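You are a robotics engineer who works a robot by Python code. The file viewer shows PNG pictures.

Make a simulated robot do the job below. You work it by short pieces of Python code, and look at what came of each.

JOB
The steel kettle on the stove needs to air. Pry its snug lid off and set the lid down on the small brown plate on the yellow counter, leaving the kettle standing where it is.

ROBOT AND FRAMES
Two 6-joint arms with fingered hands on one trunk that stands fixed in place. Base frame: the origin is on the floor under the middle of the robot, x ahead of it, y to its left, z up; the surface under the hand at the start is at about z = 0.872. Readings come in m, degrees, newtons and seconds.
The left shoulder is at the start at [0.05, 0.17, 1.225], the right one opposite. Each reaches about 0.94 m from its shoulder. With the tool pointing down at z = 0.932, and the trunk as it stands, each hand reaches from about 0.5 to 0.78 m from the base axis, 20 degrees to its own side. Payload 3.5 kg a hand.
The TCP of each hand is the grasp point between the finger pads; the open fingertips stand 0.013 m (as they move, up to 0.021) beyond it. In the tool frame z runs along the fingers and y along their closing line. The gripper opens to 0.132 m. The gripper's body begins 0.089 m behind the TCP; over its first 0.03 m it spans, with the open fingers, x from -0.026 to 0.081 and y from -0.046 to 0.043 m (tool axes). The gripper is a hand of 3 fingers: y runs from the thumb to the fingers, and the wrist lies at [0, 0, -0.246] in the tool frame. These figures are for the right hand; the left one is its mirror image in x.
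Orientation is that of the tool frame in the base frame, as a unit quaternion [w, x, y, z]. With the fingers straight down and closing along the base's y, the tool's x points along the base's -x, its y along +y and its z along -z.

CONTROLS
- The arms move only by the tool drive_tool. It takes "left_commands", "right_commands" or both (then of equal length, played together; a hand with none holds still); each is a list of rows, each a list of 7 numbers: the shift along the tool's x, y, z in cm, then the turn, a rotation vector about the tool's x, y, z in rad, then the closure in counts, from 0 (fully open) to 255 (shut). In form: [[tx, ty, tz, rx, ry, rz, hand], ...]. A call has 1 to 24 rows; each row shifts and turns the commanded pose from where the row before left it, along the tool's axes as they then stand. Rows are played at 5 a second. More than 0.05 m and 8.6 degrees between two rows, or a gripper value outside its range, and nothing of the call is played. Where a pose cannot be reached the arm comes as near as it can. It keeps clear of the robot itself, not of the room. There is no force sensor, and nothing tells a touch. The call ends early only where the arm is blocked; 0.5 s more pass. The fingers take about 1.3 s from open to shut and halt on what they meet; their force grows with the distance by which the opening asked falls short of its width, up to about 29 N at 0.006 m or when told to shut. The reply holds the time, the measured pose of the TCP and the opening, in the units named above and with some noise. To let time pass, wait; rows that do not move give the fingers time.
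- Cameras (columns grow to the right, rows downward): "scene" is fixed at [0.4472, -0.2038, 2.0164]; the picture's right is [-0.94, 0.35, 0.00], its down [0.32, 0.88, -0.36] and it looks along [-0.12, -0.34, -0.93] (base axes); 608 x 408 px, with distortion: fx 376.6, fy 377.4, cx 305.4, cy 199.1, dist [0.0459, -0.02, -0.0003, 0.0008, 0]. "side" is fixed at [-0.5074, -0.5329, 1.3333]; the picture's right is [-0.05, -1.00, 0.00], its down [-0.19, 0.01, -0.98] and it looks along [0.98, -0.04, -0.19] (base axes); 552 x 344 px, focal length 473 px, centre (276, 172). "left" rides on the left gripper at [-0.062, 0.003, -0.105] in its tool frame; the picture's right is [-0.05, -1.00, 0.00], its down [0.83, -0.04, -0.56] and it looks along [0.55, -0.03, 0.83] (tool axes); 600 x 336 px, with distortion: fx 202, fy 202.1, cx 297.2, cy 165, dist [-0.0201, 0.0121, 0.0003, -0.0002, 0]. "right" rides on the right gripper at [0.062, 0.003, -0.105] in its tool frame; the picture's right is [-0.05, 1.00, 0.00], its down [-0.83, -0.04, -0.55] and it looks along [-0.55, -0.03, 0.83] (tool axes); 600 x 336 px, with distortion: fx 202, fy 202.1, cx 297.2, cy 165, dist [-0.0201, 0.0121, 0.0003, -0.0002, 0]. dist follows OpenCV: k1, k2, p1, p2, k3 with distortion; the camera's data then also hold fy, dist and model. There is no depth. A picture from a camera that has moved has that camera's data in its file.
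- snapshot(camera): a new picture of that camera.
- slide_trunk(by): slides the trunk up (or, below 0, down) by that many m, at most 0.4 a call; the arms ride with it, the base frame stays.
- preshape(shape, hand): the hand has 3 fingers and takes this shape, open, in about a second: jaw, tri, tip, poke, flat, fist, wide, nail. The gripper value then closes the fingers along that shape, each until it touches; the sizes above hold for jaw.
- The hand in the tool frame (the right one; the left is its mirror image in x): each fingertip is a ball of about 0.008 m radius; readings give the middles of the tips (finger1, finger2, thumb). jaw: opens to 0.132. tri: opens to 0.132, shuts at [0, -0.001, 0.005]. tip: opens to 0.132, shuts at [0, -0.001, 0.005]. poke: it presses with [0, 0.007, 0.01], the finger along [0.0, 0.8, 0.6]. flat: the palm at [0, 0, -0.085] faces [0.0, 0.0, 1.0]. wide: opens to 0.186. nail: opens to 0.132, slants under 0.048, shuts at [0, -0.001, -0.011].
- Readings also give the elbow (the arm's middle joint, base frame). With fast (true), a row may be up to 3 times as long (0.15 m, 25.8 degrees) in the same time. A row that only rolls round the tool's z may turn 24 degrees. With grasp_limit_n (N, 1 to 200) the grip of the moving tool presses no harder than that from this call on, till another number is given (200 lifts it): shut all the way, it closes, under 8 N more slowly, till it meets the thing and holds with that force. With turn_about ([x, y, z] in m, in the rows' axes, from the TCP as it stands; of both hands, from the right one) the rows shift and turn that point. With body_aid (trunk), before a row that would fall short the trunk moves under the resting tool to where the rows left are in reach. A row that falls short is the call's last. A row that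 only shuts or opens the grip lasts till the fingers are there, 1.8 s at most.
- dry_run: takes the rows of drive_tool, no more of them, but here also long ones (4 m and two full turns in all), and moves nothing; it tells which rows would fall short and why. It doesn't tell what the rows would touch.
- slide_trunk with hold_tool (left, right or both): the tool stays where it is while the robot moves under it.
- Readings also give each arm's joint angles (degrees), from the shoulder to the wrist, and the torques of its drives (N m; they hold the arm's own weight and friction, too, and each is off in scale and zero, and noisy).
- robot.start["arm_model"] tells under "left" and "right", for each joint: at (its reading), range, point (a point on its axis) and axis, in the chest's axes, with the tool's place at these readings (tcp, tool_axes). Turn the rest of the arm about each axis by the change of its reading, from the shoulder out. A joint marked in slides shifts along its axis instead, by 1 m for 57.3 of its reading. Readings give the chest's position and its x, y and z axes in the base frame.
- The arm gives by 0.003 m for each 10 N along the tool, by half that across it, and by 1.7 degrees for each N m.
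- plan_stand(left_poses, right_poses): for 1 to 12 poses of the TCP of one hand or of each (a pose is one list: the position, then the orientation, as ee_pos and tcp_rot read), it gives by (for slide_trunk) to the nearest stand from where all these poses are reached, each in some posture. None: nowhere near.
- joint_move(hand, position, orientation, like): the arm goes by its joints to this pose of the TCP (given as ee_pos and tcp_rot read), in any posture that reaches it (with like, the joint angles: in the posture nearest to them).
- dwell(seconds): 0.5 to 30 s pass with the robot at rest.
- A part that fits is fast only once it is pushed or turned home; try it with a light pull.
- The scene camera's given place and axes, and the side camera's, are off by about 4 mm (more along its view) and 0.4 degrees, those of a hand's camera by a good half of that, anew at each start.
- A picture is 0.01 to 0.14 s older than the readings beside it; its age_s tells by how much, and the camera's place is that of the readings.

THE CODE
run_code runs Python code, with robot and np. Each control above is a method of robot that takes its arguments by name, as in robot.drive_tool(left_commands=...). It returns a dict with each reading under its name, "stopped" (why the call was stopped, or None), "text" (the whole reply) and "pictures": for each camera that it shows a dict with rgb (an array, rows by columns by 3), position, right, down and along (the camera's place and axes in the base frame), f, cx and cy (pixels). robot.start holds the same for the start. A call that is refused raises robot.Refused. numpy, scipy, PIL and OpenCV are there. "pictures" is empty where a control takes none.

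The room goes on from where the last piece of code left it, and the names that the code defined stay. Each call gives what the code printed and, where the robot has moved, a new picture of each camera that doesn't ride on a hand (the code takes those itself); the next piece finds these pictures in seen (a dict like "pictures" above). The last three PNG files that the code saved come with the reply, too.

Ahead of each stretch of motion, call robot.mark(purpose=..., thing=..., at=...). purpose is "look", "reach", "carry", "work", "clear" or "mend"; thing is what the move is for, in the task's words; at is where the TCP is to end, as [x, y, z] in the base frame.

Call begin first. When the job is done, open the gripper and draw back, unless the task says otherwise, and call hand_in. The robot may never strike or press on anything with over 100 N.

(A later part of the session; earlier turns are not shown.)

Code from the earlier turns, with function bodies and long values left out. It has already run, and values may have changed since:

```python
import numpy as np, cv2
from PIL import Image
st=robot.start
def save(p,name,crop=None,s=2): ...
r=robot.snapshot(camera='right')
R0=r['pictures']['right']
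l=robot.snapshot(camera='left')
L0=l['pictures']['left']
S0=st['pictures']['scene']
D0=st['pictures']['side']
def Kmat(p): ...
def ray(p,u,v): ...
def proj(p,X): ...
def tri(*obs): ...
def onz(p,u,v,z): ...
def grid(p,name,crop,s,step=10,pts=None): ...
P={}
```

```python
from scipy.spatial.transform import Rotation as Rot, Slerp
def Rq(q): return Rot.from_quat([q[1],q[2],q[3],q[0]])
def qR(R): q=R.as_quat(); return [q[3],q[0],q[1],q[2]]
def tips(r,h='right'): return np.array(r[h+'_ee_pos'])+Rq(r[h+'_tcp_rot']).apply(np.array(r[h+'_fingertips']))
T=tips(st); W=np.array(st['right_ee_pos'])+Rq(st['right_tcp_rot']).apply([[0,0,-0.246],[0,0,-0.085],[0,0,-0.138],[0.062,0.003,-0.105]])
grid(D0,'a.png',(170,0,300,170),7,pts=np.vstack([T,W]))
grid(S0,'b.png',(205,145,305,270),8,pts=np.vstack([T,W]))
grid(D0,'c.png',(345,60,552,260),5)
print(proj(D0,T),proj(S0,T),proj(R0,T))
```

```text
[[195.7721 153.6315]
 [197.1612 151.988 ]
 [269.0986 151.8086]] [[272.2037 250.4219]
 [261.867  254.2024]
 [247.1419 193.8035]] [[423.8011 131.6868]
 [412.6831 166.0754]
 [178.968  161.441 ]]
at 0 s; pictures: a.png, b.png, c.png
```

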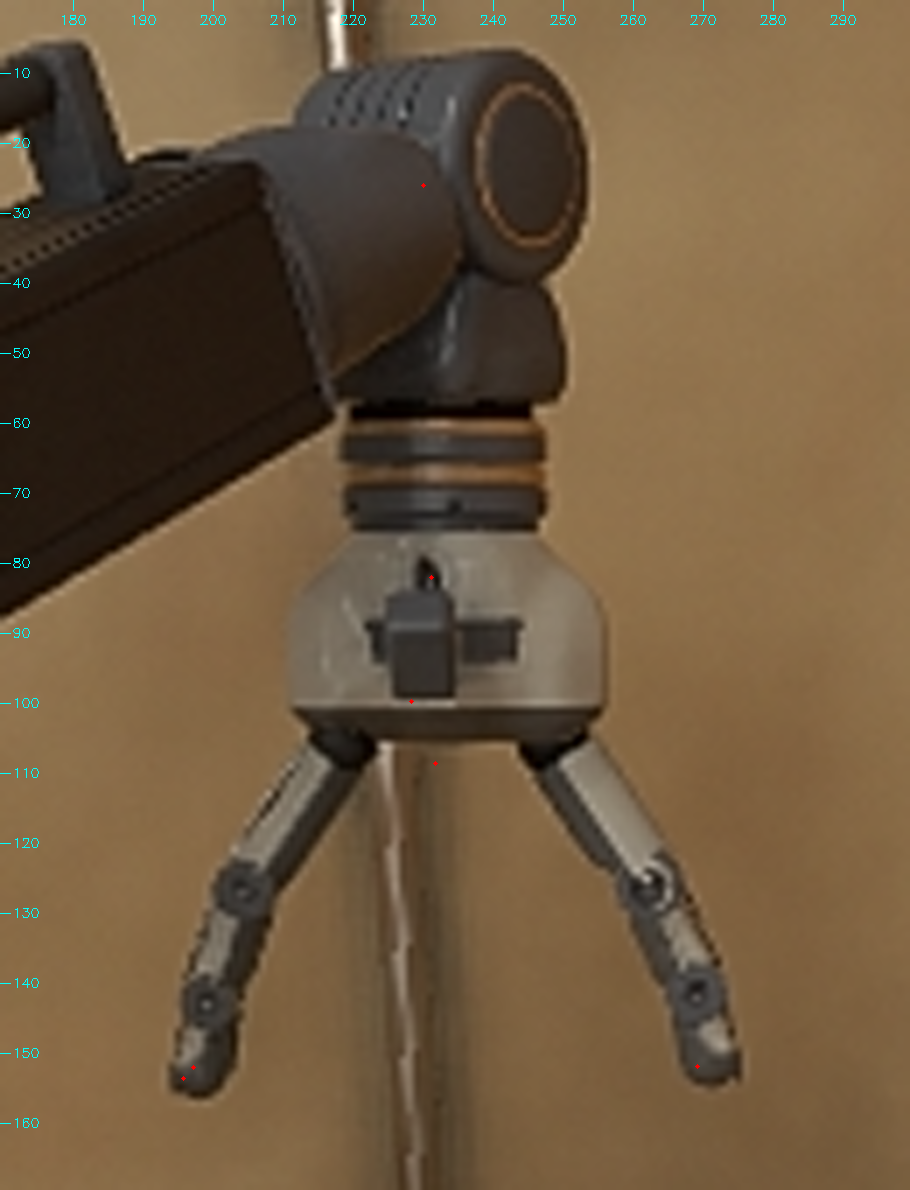

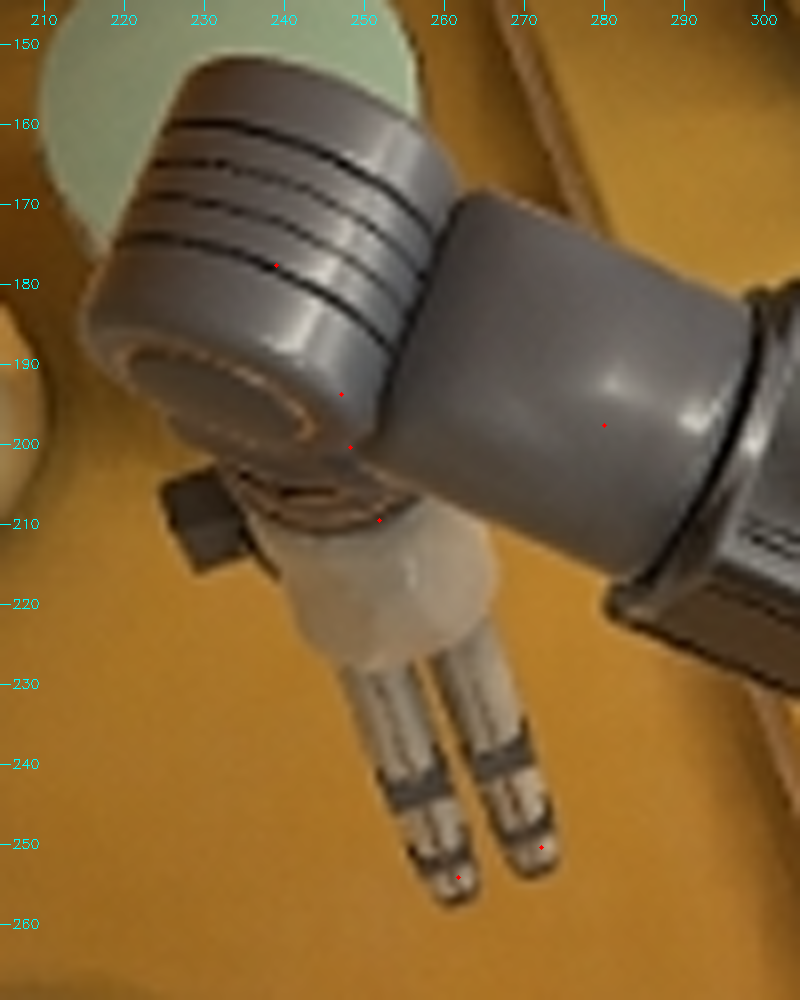

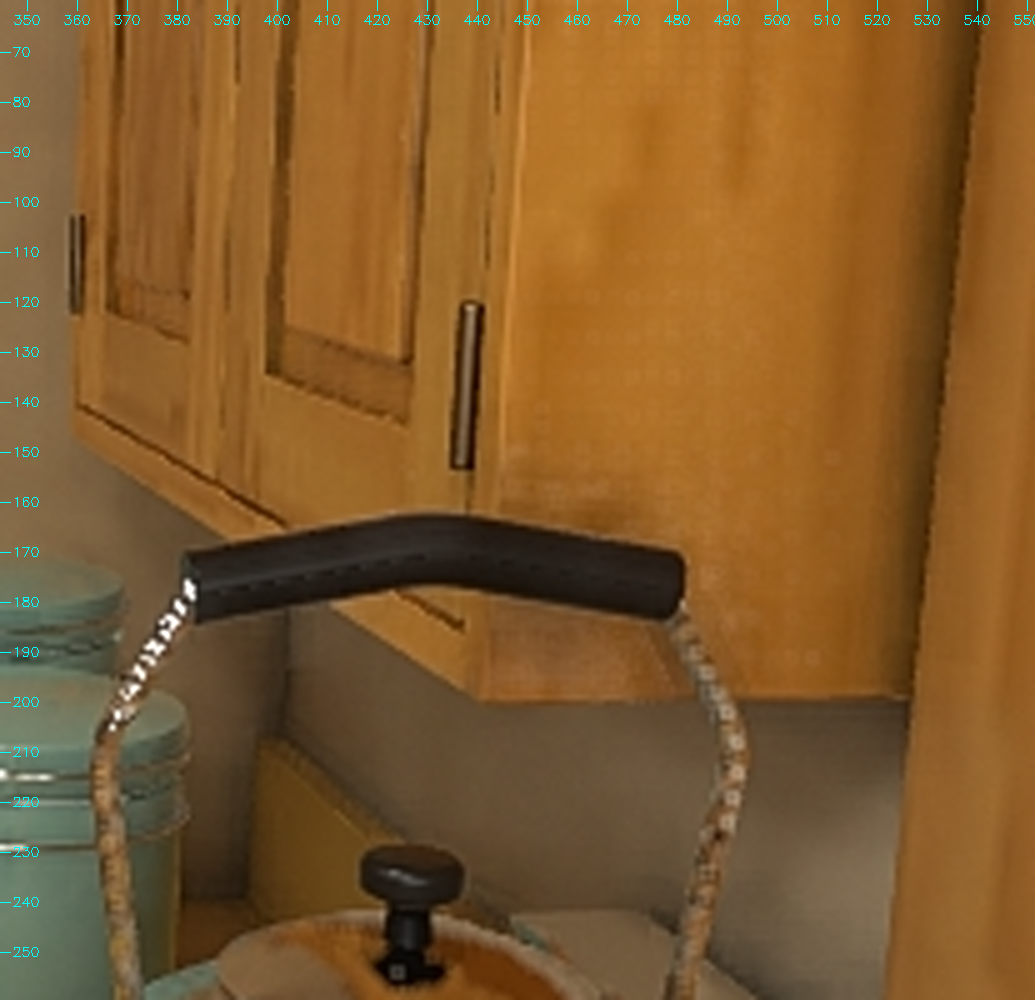

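```python
def toolR(a,p,roll=0):
    a=np.radians(a);p=np.radians(p)
    f=np.array([-np.sin(a)*np.cos(p),-np.cos(a)*np.cos(p),-np.sin(p)])
    x=np.array([0,0,1.])-f*f[2]; x/=np.linalg.norm(x)
    y=np.cross(f,x)
    return Rot.from_matrix(np.array([x,y,f]).T)*Rot.from_rotvec([0,0,np.radians(roll)])
cmd={'p':np.array(st['right_ee_pos']),'R':Rq(st['right_tcp_rot']),'g':0}
def rows_for(poses):
    p,R=cmd['p'],cmd['R'];out=[]
    for (q,Q,g) in poses:
        out.append(list(R.inv().apply(q-p)*100)+list((R.inv()*Q).as_rotvec())+[float(g)])
        p,R=q,Q
    return [[float(x) for x in r] for r in out]
def show(r):
    print('t',r['time_s'],'stopped',r['stopped'],'pos',r['right_ee_pos'],'w',r['right_gripper_width'])
    print(' err mm',(np.array(r['right_ee_pos'])-cmd['p'])*1000,'deg',np.degrees((Rq(r['right_tcp_rot'])*cmd['R'].inv()).as_rotvec()))
    print(' tips',r['right_fingertips']);print(' q',r['right_joint angles'],'tau',r['right_joint torques'],'chest',r['chest position'])
def go(poses,**k):
    global last
    r=robot.drive_tool(right_commands=rows_for(poses),**k)
    cmd['p'],cmd['R'],cmd['g']=poses[-1]
    last=r;show(r);return r
SH=np.array([0.05,-0.17,1.225])
def armstate(p,R):
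    w=p+R.apply([0,0,-0.246]);d=w-SH;L=np.linalg.norm(d);f=R.apply([0,0,1])
    return dict(w=w.round(3),L=round(L,3),az=round(np.degrees(np.arctan2(d[1],d[0])),1),el=round(np.degrees(np.arcsin(d[2]/L)),1),bend=round(np.degrees(np.arccos(d@f/L)),1))
def ease(n):
    t=np.arange(1,n+1)/n; return t*t*(3-2*t)*0.7+0.3*t
# small pixel offsets seen at the fingertips
print(tri((S0,335.7+1,102.2-0.3),(D0,427-2,234.8+0.7)))
K=np.array([0.143,-0.779,1.111])
Rg=toolR(63,12); f=Rg.apply([0,0,1])
pre=K-0.095*f+np.array([0,0,0.004])
sl=Slerp([0,1],Rot.concatenate([cmd['R'],Rg]))
path=[]
for s in ease(16):
    sp=1-(1-s)**1.25
    path.append((cmd['p']+(pre-cmd['p'])*sp,sl(s),round(135*min(1,s*1.3))))
for q,Q,g in path: print(q,armstate(q,Q),g)
rows=np.array(rows_for(path));print(np.linalg.norm(rows[:,:3],axis=1).max(),np.degrees(np.linalg.norm(rows[:,3:6],axis=1).max()))
print(robot.dry_run(right_commands=rows_for(path+[(K,Rg,135)]))['text'])
```

```text
(array([ 0.1401, -0.7787,  1.1117]), [0.0012, 0.0012])
[ 0.453  -0.4957  1.1913] {'w': array([ 0.462, -0.493,  1.437]), 'L': np.float64(0.565), 'az': np.float64(-38.1), 'el': np.float64(22.0), 'bend': np.float64(113.3)} 5
[ 0.4411 -0.5083  1.1883] {'w': array([ 0.464, -0.502,  1.433]), 'L': np.float64(0.57), 'az': np.float64(-38.8), 'el': np.float64(21.4), 'bend': np.float64(114.6)} 12
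[ 0.4259 -0.5245  1.1845] {'w': array([ 0.466, -0.514,  1.427]), 'L': np.float64(0.576), 'az': np.float64(-39.6), 'el': np.float64(20.5), 'bend': np.float64(115.9)} 21
[ 0.4079 -0.5435  1.1801] {'w': array([ 0.468, -0.527,  1.418]), 'L': np.float64(0.582), 'az': np.float64(-40.5), 'el': np.float64(19.4), 'bend': np.float64(116.9)} 32
[ 0.3882 -0.5645  1.1751] {'w': array([ 0.47 , -0.54 ,  1.406]), 'L': np.float64(0.588), 'az': np.float64(-41.4), 'el': np.float64(17.9), 'bend': np.float64(117.6)} 45
[ 0.3672 -0.5867  1.1699] {'w': array([ 0.471, -0.554,  1.39 ]), 'L': np.float64(0.594), 'az': np.float64(-42.4), 'el': np.float64(16.2), 'bend': np.float64(117.7)} 59
[ 0.3458 -0.6095  1.1646] {'w': array([ 0.472, -0.567,  1.371]), 'L': np.float64(0.598), 'az': np.float64(-43.3), 'el': np.float64(14.2), 'bend': np.float64(117.1)} 73
[ 0.3246 -0.6319  1.1593] {'w': array([ 0.472, -0.58 ,  1.35 ]), 'L': np.float64(0.601), 'az': np.float64(-44.2), 'el': np.float64(12.0), 'bend': np.float64(115.8)} 88
[ 0.3043 -0.6535  1.1543] {'w': array([ 0.47 , -0.592,  1.326]), 'L': np.float64(0.603), 'az': np.float64(-45.1), 'el': np.float64(9.6), 'bend': np.float64(114.1)} 102
[ 0.2855 -0.6735  1.1496] {'w': array([ 0.466, -0.602,  1.3  ]), 'L': np.float64(0.604), 'az': np.float64(-46.0), 'el': np.float64(7.1), 'bend': np.float64(112.0)} 117
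[ 0.2686 -0.6914  1.1454] {'w': array([ 0.462, -0.61 ,  1.275]), 'L': np.float64(0.605), 'az': np.float64(-46.9), 'el': np.float64(4.7), 'bend': np.float64(109.7)} 131
[ 0.2542 -0.7067  1.1418] {'w': array([ 0.456, -0.617,  1.25 ]), 'L': np.float64(0.605), 'az': np.float64(-47.8), 'el': np.float64(2.4), 'bend': np.float64(107.5)} 135
[ 0.2425 -0.719   1.1389] {'w': array([ 0.451, -0.623,  1.228]), 'L': np.float64(0.604), 'az': np.float64(-48.5), 'el': np.float64(0.3), 'bend': np.float64(105.6)} 135
[ 0.2339 -0.7282  1.1368] {'w': array([ 0.446, -0.626,  1.209]), 'L': np.float64(0.604), 'az': np.float64(-49.1), 'el': np.float64(-1.5), 'bend': np.float64(104.0)} 135
[ 0.2283 -0.7341  1.1354] {'w': array([ 0.442, -0.628,  1.195]), 'L': np.float64(0.603), 'az': np.float64(-49.4), 'el': np.float64(-2.8), 'bend': np.float64(102.9)} 135
[ 0.2258 -0.7368  1.1348] {'w': array([ 0.44 , -0.628,  1.186]), 'L': np.float64(0.603), 'az': np.float64(-49.5), 'el': np.float64(-3.7), 'bend': np.float64(102.3)} 135
3.167161391927386 6.868087281254864
right hand would fall short: row 4, 5, 6, 7, 8, 9 (row 4: joint 5 at its end (1 is at the shoulder); short by 0.026 m and 6.0 degrees; another posture of the arm reaches the last pose; with body_aid the robot looks for a place from which the rows are in reach)
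right fingertips at the last pose, as now bent (base frame): [[0.102, -0.717, 1.121], [0.107, -0.714, 1.098], [0.174, -0.847, 1.11]]
at 0 s; pictures: scene, side
```

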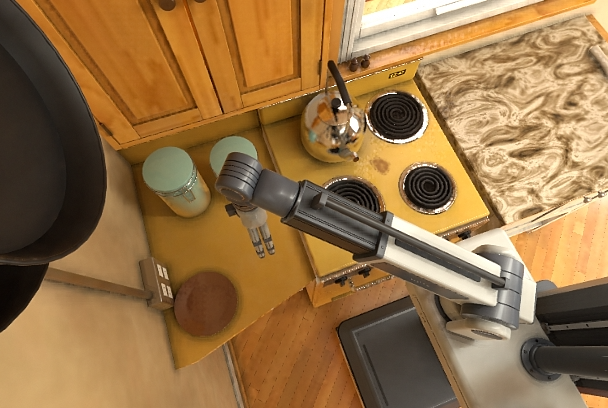

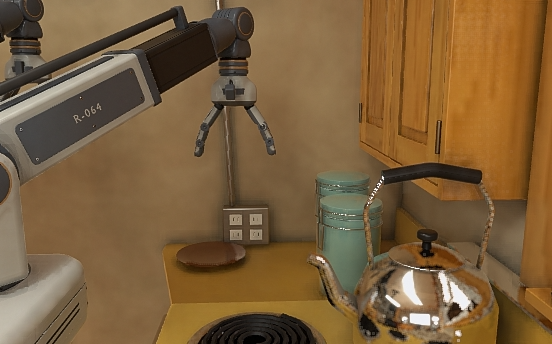

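```python
K=np.array([0.141,-0.779,1.111])
pre=K-0.095*f+np.array([0,0,0.002])
w0=cmd['p']+cmd['R'].apply([0,0,-0.246]); w1=pre+Rg.apply([0,0,-0.246])
path=[]
for s in ease(16):
    Q=sl(s); sw=s
    w=w0+(w1-w0)*sw
    path.append((w+Q.apply([0,0,0.246]),Q,round(135*min(1,s*1.3))))
for q,Q,g in path: print(q,{k:(v if k=='w' else float(v)) for k,v in armstate(q,Q).items()},g)
rows=np.array(rows_for(path));print(np.linalg.norm(rows[:,:3],axis=1).max(),np.degrees(np.linalg.norm(rows[:,3:6],axis=1).max()))
print(robot.dry_run(right_commands=rows_for(path+[(K,Rg,135)]))['text'])
```

```text
[ 0.4515 -0.4933  1.1866] {'w': array([ 0.461, -0.491,  1.432]), 'L': 0.561, 'az': -38.0, 'el': 21.7, 'bend': 113.0} 5
[ 0.4372 -0.5025  1.1771] {'w': array([ 0.46 , -0.496,  1.422]), 'L': 0.56, 'az': -38.5, 'el': 20.6, 'bend': 113.8} 12
[ 0.4188 -0.5147  1.1658] {'w': array([ 0.459, -0.504,  1.408]), 'L': 0.559, 'az': -39.3, 'el': 19.2, 'bend': 114.5} 21
[ 0.3973 -0.5298  1.1541] {'w': array([ 0.457, -0.513,  1.392]), 'L': 0.558, 'az': -40.1, 'el': 17.4, 'bend': 115.1} 32
[ 0.3738 -0.5472  1.143 ] {'w': array([ 0.455, -0.523,  1.374]), 'L': 0.558, 'az': -41.0, 'el': 15.5, 'bend': 115.4} 45
[ 0.3495 -0.5666  1.1335] {'w': array([ 0.454, -0.534,  1.354]), 'L': 0.558, 'az': -42.0, 'el': 13.3, 'bend': 115.2} 59
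[ 0.3254 -0.5874  1.1261] {'w': array([ 0.452, -0.545,  1.333]), 'L': 0.56, 'az': -43.1, 'el': 11.1, 'bend': 114.6} 73
[ 0.3027 -0.6091  1.1212] {'w': array([ 0.45 , -0.557,  1.312]), 'L': 0.563, 'az': -44.1, 'el': 8.8, 'bend': 113.5} 88
[ 0.2824 -0.631   1.1188] {'w': array([ 0.448, -0.569,  1.29 ]), 'L': 0.567, 'az': -45.1, 'el': 6.6, 'bend': 112.0} 102
[ 0.2651 -0.6523  1.1186] {'w': array([ 0.446, -0.581,  1.269]), 'L': 0.572, 'az': -46.0, 'el': 4.4, 'bend': 110.3} 117
[ 0.2511 -0.6725  1.12  ] {'w': array([ 0.444, -0.592,  1.249]), 'L': 0.578, 'az': -46.9, 'el': 2.4, 'bend': 108.5} 131
[ 0.2405 -0.6909  1.1225] {'w': array([ 0.442, -0.602,  1.231]), 'L': 0.583, 'az': -47.7, 'el': 0.6, 'bend': 106.8} 135
[ 0.233  -0.707   1.1255] {'w': array([ 0.441, -0.611,  1.215]), 'L': 0.589, 'az': -48.4, 'el': -1.0, 'bend': 105.2} 135
[ 0.2281 -0.7203  1.1285] {'w': array([ 0.44 , -0.618,  1.201]), 'L': 0.594, 'az': -49.0, 'el': -2.3, 'bend': 103.8} 135
[ 0.2252 -0.7303  1.131 ] {'w': array([ 0.439, -0.624,  1.191]), 'L': 0.599, 'az': -49.4, 'el': -3.3, 'bend': 102.8} 135
[ 0.2238 -0.7368  1.1328] {'w': array([ 0.438, -0.628,  1.184]), 'L': 0.601, 'az': -49.7, 'el': -3.9, 'bend': 102.1} 135
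3.266651952961382 6.868087281254864
every row is in reach
right fingertips at the last pose, as now bent (base frame): [[0.101, -0.717, 1.121], [0.105, -0.714, 1.098], [0.172, -0.848, 1.11]]
at 0 s; pictures: scene, side
```

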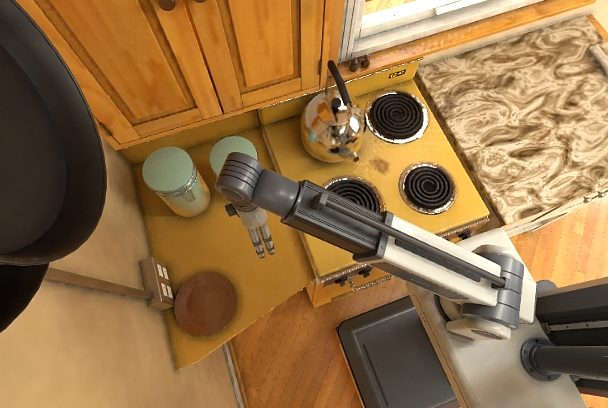

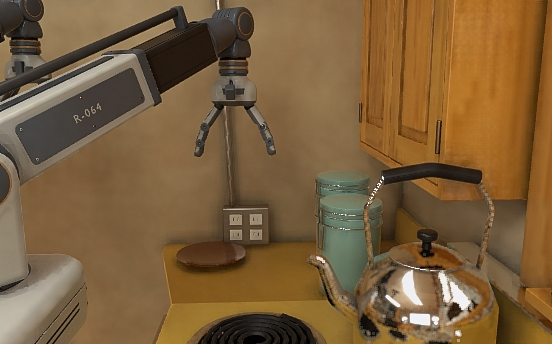

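```python
path=[]
for s in ease(16):
    Q=sl(s); sw=np.array([1-(1-s)**1.4,1-(1-s)**1.4,s**0.95])
    w=w0+(w1-w0)*sw
    path.append((w+Q.apply([0,0,0.246]),Q,round(135*min(1,s*1.3))))
print([float(armstate(q,Q)['bend']) for q,Q,g in path], min(q[2] for q,Q,g in path))
t=robot.dry_run(right_commands=rows_for(path))['text'];print(t)
assert 'every row is in reach' in t
robot.mark(purpose='reach',thing='kettle lid knob',at=[float(x) for x in K])
r1=go(path)
R1=robot.snapshot(camera='right')['pictures']['right']
D1=robot.snapshot(camera='side')['pictures']['side']
S1=robot.snapshot(camera='scene')['pictures']['scene']
T=tips(r1)
grid(R1,'a.png',(150,0,450,300),4,step=20,pts=np.vstack([T,K]))
grid(D1,'b.png',(295,140,515,300),6,pts=np.vstack([T,K]))
grid(S1,'c.png',(260,50,390,175),9,pts=np.vstack([T,K]))
```

```text
[112.8, 113.4, 114.0, 114.4, 114.5, 114.1, 113.3, 112.1, 110.6, 109.0, 107.3, 105.8, 104.4, 103.4, 102.6, 102.1] 1.114753642887837
every row is in reach
right fingertips at the last pose, as now bent (base frame): [[0.183, -0.674, 1.143], [0.188, -0.672, 1.12], [0.254, -0.805, 1.132]]
t 3.8 stopped None pos [0.2248, -0.7368, 1.1289] w 0.0615
 err mm [ 1.0041  0.0134 -3.8516] deg [-0.4288 -0.2125  0.1725]
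 tips [[0.0119, 0.0392, 0.0045], [-0.0124, 0.0401, 0.0052], [0.0005, -0.0398, 0.004]]
 q [49.6, 85.9, 0.0, 10.3, -76.7, -102.0, -172.5] tau [-0.43, 11.79, -1.27, -3.42, -0.85, -0.14, 0.27] chest [0.0009, -0.0014, 1.2244]
at 4 s; pictures: scene, side, a.png, b.png, c.png
```

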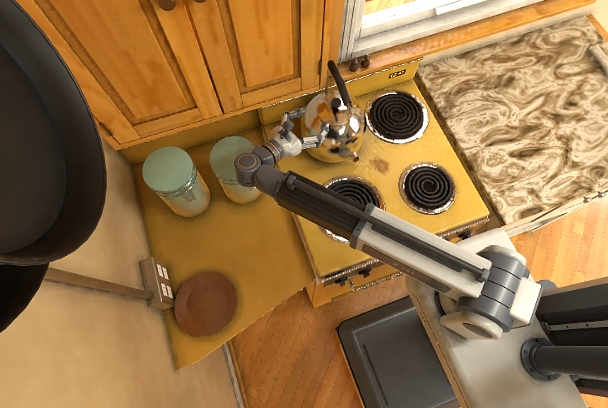

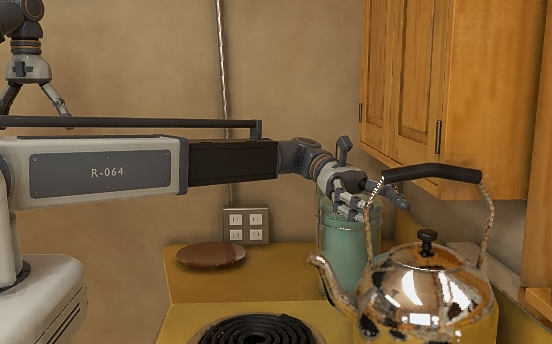

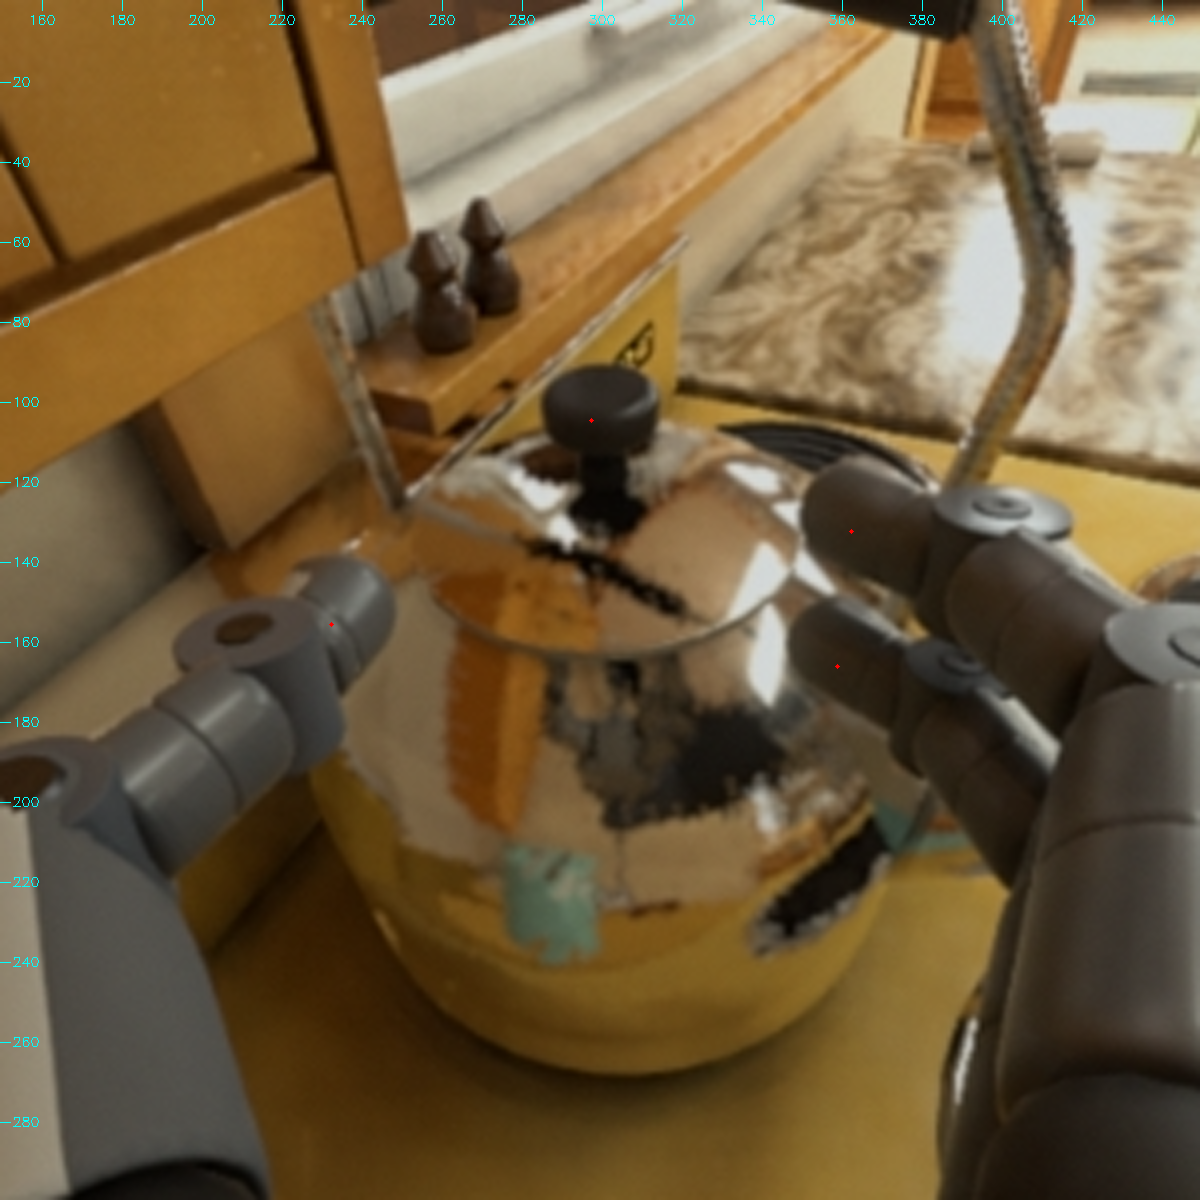

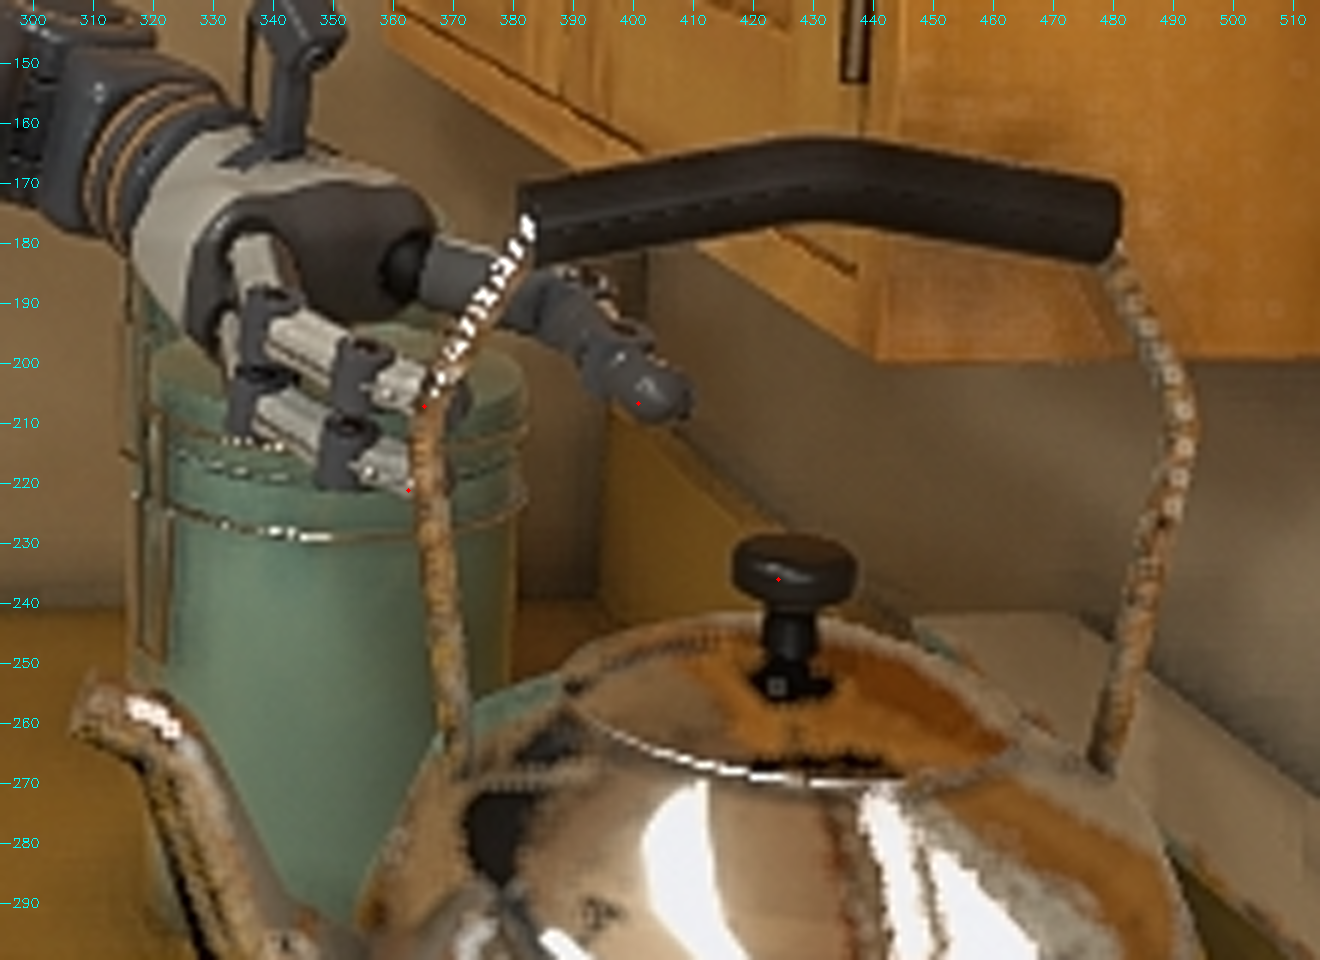

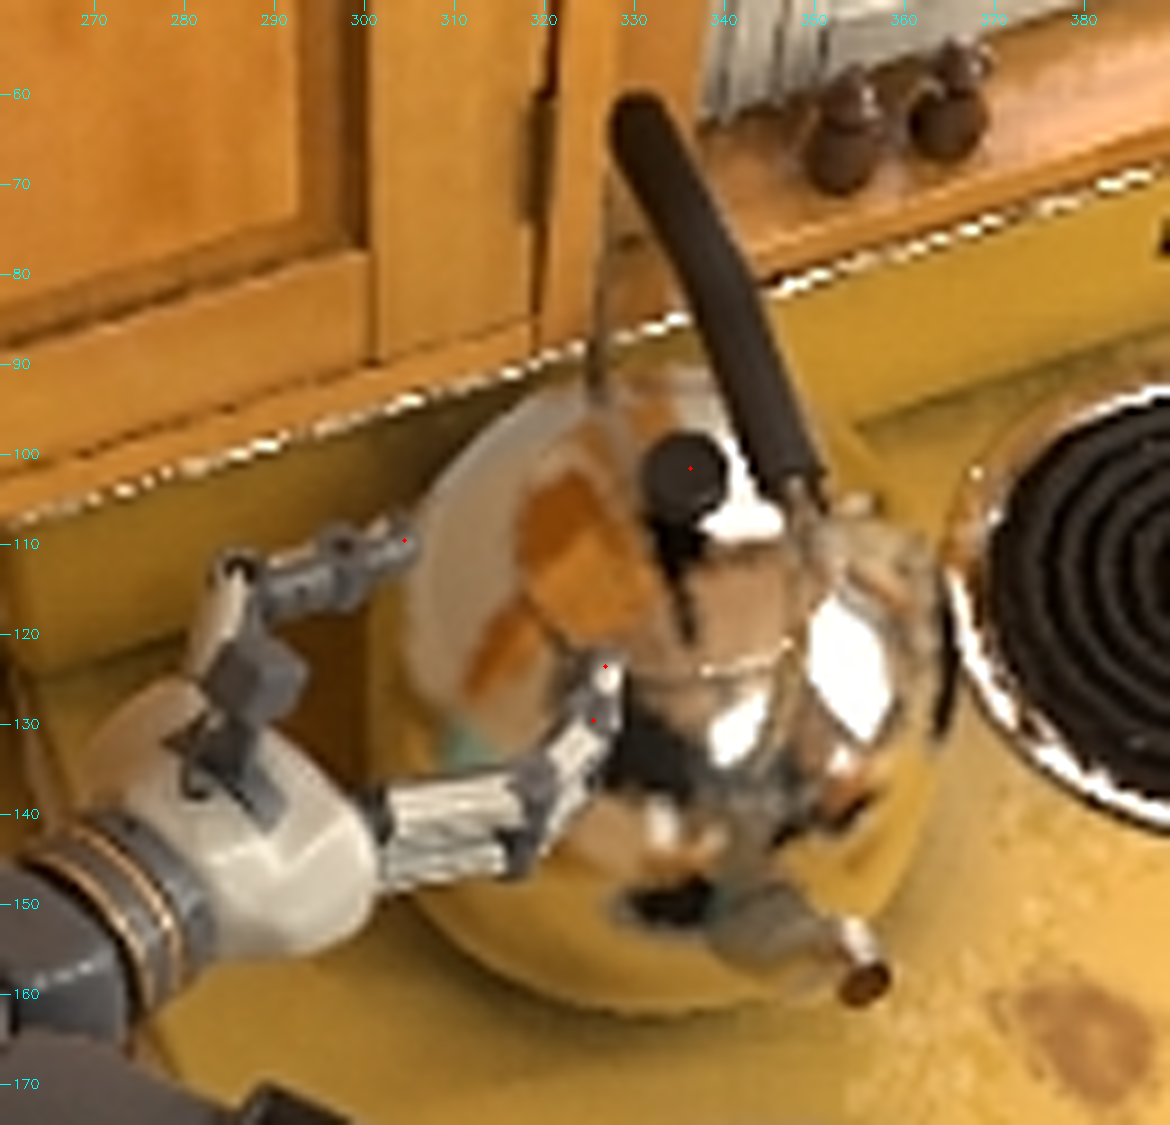

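```python
am=st['arm_model']['right']
CH=np.array(st['chest position']); CA=np.array(st['chest axes'])
def fk(q):
    M=np.eye(4)
    for i in range(7):
        ax=np.array(am['axis'][i]);d=np.radians(q[i]-am['at'][i]);Ti=np.eye(4)
        if np.linalg.norm(ax)<.5: continue
        if am['slides'][i]: Ti[:3,3]=ax*d
        else:
            Rm=Rot.from_rotvec(ax/np.linalg.norm(ax)*d).as_matrix();pt=np.array(am['point'][i]);Ti[:3,:3]=Rm;Ti[:3,3]=pt-Rm@pt
        M=M@Ti
    p=M[:3,:3]@np.array(am['tcp'])+M[:3,3];Rm=M[:3,:3]@np.array(am['tool_axes']).T
    return CH+CA.T@p,Rot.from_matrix(CA.T@Rm)
from scipy.optimize import least_squares
def ik(p,R,q0):
    idx=[0,1,3,4,5,6]
    def res(x):
        q=np.zeros(7);q[idx]=x;pp,RR=fk(q);return np.r_[(pp-p)*100,(RR*R.inv()).as_rotvec()*20]
    s=least_squares(res,np.array(q0,float)[idx]);q=np.zeros(7);q[idx]=s.x;return q.round(1)
qn=r1['right_joint angles'];print(fk(qn)[0],r1['right_ee_pos'])
print('pre',ik(pre,Rg,qn))
for a in (55,63,68):
  for p in (8,12,18):
    print(a,p,ik(K,toolR(a,p),qn),ik(K+[0,0,.025],toolR(a,p),qn),ik(K+[0.1,0.05,.025],toolR(a,p),qn))
PL=np.array([0.675,-0.41,0.92])
for a in (10,0,-15,-30,-60): print('plate',a,ik(PL,toolR(a,12),qn))
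for i in range(3):
    s=robot.snapshot(camera='right');print(s['right_ee_pos'],s['right_joint angles'],s['right_joint torques'])
grid(R1,'a.png',(245,80,360,175),10,step=5,pts=np.vstack([T,K]))
grid(D1,'b.png',(380,185,470,275),12,step=5,pts=np.vstack([T,K]))
```

```text
[ 0.2233 -0.736   1.1306] [0.2248, -0.7368, 1.1289]
pre [  49.6   86.1    0.    10.4  -76.8 -102.2 -173.3]
55 8 [  58.2   81.8    0.     7.9  -82.5  -85.7 -172.3] [  58.2   84.3    0.     7.7  -82.3  -86.1 -174.8] [  47.    84.5    0.     8.9  -81.2  -97.1 -173.4]
55 12 [  58.5   83.5    0.     7.8  -78.4  -85.2 -174.3] [  58.5   86.1    0.     7.6  -78.2  -85.8 -176.9] [  47.3   86.2    0.     8.8  -77.4  -96.7 -174.7]
55 18 [  59.2   86.1    0.     7.7  -72.3  -84.8 -177.5] [  59.2   88.7    0.     7.6  -72.   -85.6 -180. ] [  47.9   88.7    0.     8.7  -71.7  -96.3 -176.6]
63 8 [  58.2   82.2    0.     9.8  -81.4  -93.6 -171.6] [  58.2   84.7    0.     9.6  -81.6  -94.  -174. ] [  47.6   84.8    0.    10.8  -80.4 -104.4 -172.5]
63 12 [  58.5   83.9    0.     9.7  -77.6  -93.1 -173.1] [  58.5   86.3    0.     9.5  -77.7  -93.6 -175.4] [  47.9   86.4    0.    10.7  -76.7 -103.9 -173.2]
63 18 [  59.2   86.3    0.     9.5  -71.8  -92.5 -175.3] [  59.2   88.7    0.     9.5  -71.9  -93.2 -177.6] [  48.5   88.8    0.    10.5  -71.2 -103.3 -174.2]
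68 8 [  58.5   82.5    0.    11.   -80.7  -98.3 -171.2] [  58.5   84.8    0.    10.8  -81.1  -98.7 -173.5] [  48.2   85.     0.    12.   -79.8 -108.7 -171.9]
68 12 [  58.7   84.1    0.    10.9  -77.   -97.7 -172.2] [  58.7   86.4    0.    10.7  -77.3  -98.3 -174.5] [  48.5   86.5    0.    11.8  -76.2 -108.3 -172.2]
68 18 [  59.4   86.4    0.    10.7  -71.4  -97.  -173.9] [  59.4   88.8    0.    10.6  -71.6  -97.8 -176.1] [  49.1   88.8    0.    11.7  -70.7 -107.6 -172.8]
plate 10 [   0.2   69.2    0.    16.8  -75.3  -94.7 -157.5]
plate 0 [  -0.1   67.9    0.    14.6  -78.8  -85.6 -158.3]
plate -15 [   0.7   65.7    0.    11.3  -85.1  -70.9 -158.2]
plate -30 [   3.5   63.3    0.     8.3  -94.   -54.8 -155.7]
plate -60 [  16.    59.6    0.     4.7 -141.8  -22.5 -123.1]
Traceback (most recent call last):
  File "code8", line 29, in <module>
    s=robot.snapshot(camera='right');print(s['right_ee_pos'],s['right_joint angles'],s['right_joint torques'])
                                           ~^^^^^^^^^^^^^^^^
KeyError: 'right_ee_pos'
at 4 s; pictures: none, as the robot has not moved
```

```python
def circ(p,name,crop,s,step,balls,pts=None):
    grid(p,name,crop,s,step,pts)
    im=np.array(Image.open(name))
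    for c,rad in balls:
        d=c-p['position'];d/=np.linalg.norm(d);e1=np.cross(d,[0,0,1]);e1/=np.linalg.norm(e1);e2=np.cross(d,e1)
        for q in proj(p,[c+rad*(np.cos(t)*e1+np.sin(t)*e2) for t in np.linspace(0,6.28,30)]):
            cv2.circle(im,(int((q[0]-crop[0]+.5)*s),int((q[1]-crop[1]+.5)*s)),1,(0,255,0),-1)
    Image.fromarray(im).save(name)
def ring(c,r,n=36,R=None):
    v=np.array([[r*np.cos(t),r*np.sin(t),0] for t in np.linspace(0,2*np.pi,n,endpoint=False)])
    return np.array(c)+(v if R is None else R.apply(v))
s=robot.snapshot(camera='right');print(s.keys());R1b=s['pictures']['right'];print(R1b['position'],R1['position'])
circ(R1b,'a.png',(210,80,390,190),7,10,[(t,0.008) for t in T],pts=np.vstack([T,K]))
circ(D1,'b.png',(350,185,470,275),10,5,[(t,0.008) for t in T],pts=np.vstack([T,K]))
Rm=Rq(r1['right_tcp_rot']);pm=np.array(r1['right_ee_pos'])
def ontool(p,u,v,x):
    o,d=ray(p,u,v);o=Rm.inv().apply(o-pm);d=Rm.inv().apply(d);return o+d*(x-o[0])/d[0]
print('PIP f',ontool(R1,449,160,0.022),'DIP f',ontool(R1,401,126,0.021),'PIP t',ontool(R1,157,194,0.011),'DIP t',ontool(R1,210,157,0.010))
print(tri((R1,299.7,101.8),(S0,335.7+.6,102.2-0.3)),tri((R1,299.7,101.8),(D0,427-2.5,234.8+0.9)))
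print('post',tri((R1,411,70),(D0,365.5-2.5,210+.9)),'cab',tri((R1,239,68),(D0,440-2.5,199.5+.9)))
```

```text
dict_keys(['stopped', 'text', 'taken', 'pictures'])
[ 0.3013 -0.6927  1.2122] [ 0.3013 -0.6927  1.2122]
PIP f [ 0.022  0.056 -0.043] DIP f [ 0.021   0.0535 -0.0095] PIP t [ 0.011  -0.0563 -0.042 ] DIP t [ 0.01   -0.0452 -0.0125]
(array([ 0.1429, -0.7751,  1.1159]), [0.0, 0.0]) (array([ 0.1377, -0.778 ,  1.1127]), [0.0001, 0.0001])
post (array([ 0.1354, -0.6876,  1.1523]), [0.0015, 0.0015]) cab (array([ 0.1764, -0.8094,  1.1553]), [0.0, 0.0])
at 4 s; pictures: a.png, b.png
```

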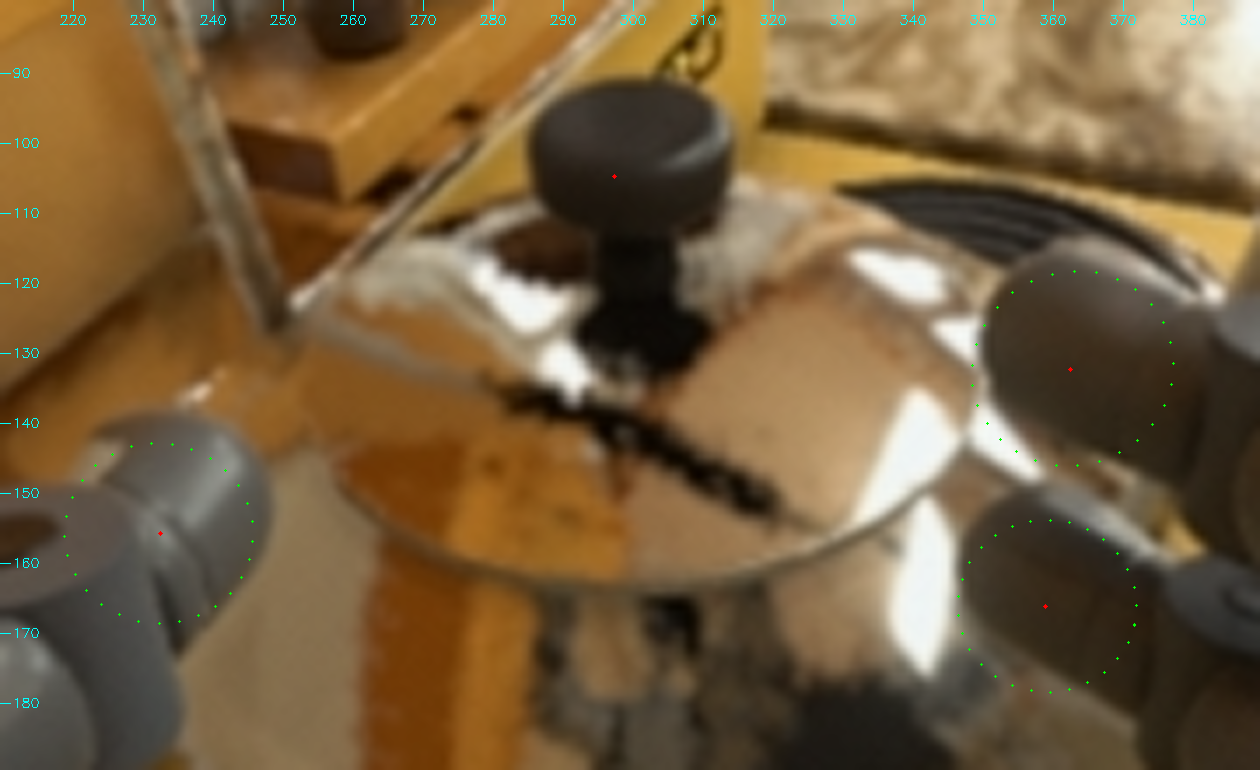

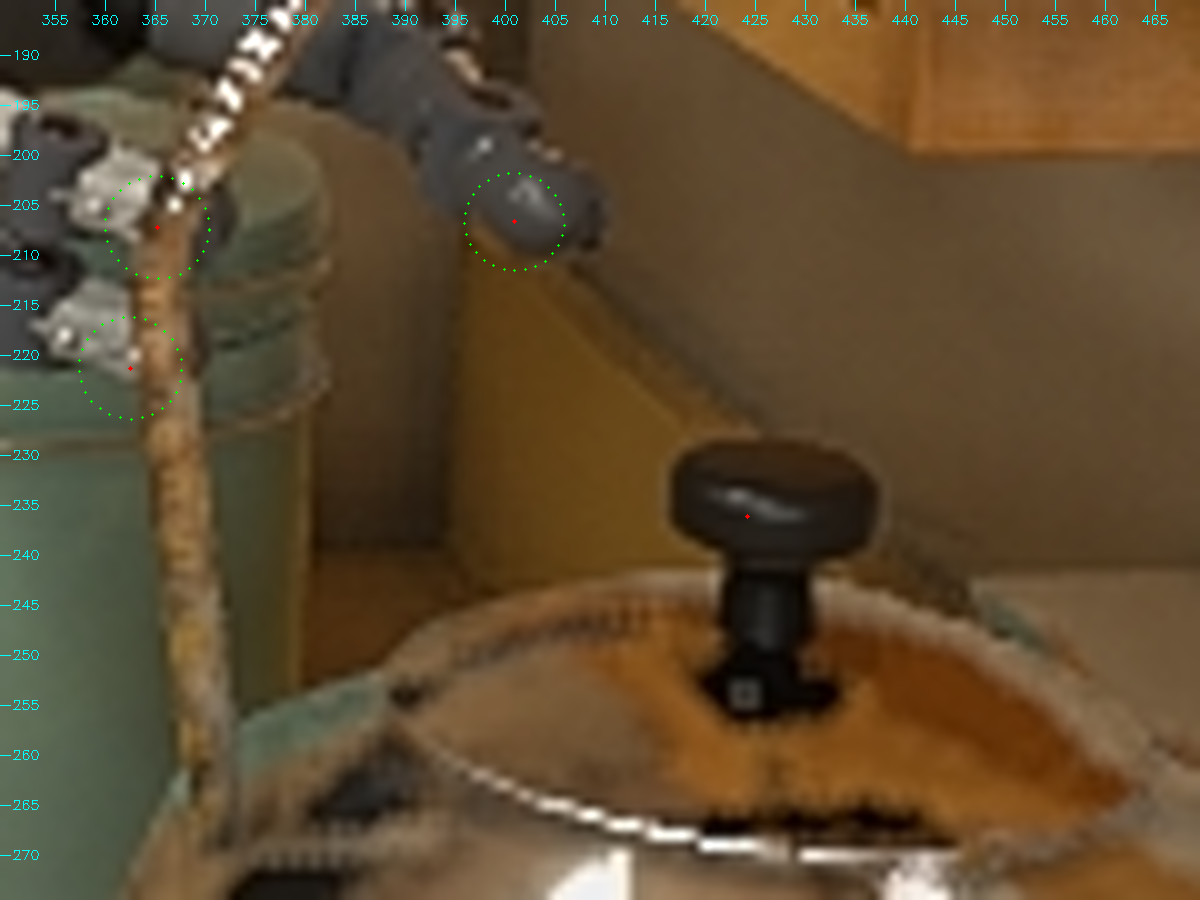

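```python
K=np.array([0.1405,-0.778,1.1107])
Rg=toolR(61,10,3.5); f=Rg.apply([0,0,1])
G=K-Rg.apply([0,0.001,0.004])
print(ik(G,Rg,qn))
def seg(p1,R1_,g,n,gs=None,start=None):
    p0,R0_=(cmd['p'],cmd['R']) if start is None else start[:2]
    sl=Slerp([0,1],Rot.concatenate([R0_,R1_]))
    return [(p0+(p1-p0)*s,sl(min(s,1)),g) for s in ease(n)]
sl=Slerp([0,1],Rot.concatenate([cmd['R'],Rg]))
Gc=G+np.array([0,0,0.001])
path=[(cmd['p']+(Gc-cmd['p'])*s,sl(min(1,s*1.6)),170) for s in ease(9)]
t=robot.dry_run(right_commands=rows_for(path))['text'];print(t)
assert 'every row is in reach' in t
r2=go(path)
def snaps():
    return [robot.snapshot(camera=c)['pictures'][c] for c in ('right','side','scene')]
R2,D2,S2=snaps()
T=tips(r2);print('knob in tool',Rq(r2['right_tcp_rot']).inv().apply(K-np.array(r2['right_ee_pos'])))
grid(R2,'a.png',(130,20,470,300),3.5,step=20,pts=np.vstack([T,K]))
grid(D2,'b.png',(340,160,500,290),8,pts=np.vstack([T,K]))
grid(S2,'c.png',(280,50,390,160),9,pts=np.vstack([T,K]))
```

```text
[  57.9   83.     0.     9.3  -79.7  -91.8 -169.1]
every row is in reach
right fingertips at the last pose, as now bent (base frame): [[0.119, -0.746, 1.121], [0.124, -0.745, 1.097], [0.16, -0.814, 1.114]]
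t 5.9 stopped None pos [0.1455, -0.7759, 1.1111] w 0.0445
 err mm [ 1.08    1.0684 -1.3547] deg [ 0.3575  0.2671 -0.2294]
 tips [[0.0118, 0.0299, 0.0049], [-0.0118, 0.0294, 0.0049], [0.0002, -0.0306, 0.004]]
 q [57.9, 83.2, 0.0, 9.3, -79.6, -92.1, -169.6] tau [1.43, 9.65, -1.87, -3.59, -0.1, 0.08, 0.2] chest [0.001, -0.0009, 1.2244]
knob in tool [0.0006 0.0005 0.0054]
at 6 s; pictures: scene, side, a.png, b.png, c.png
```

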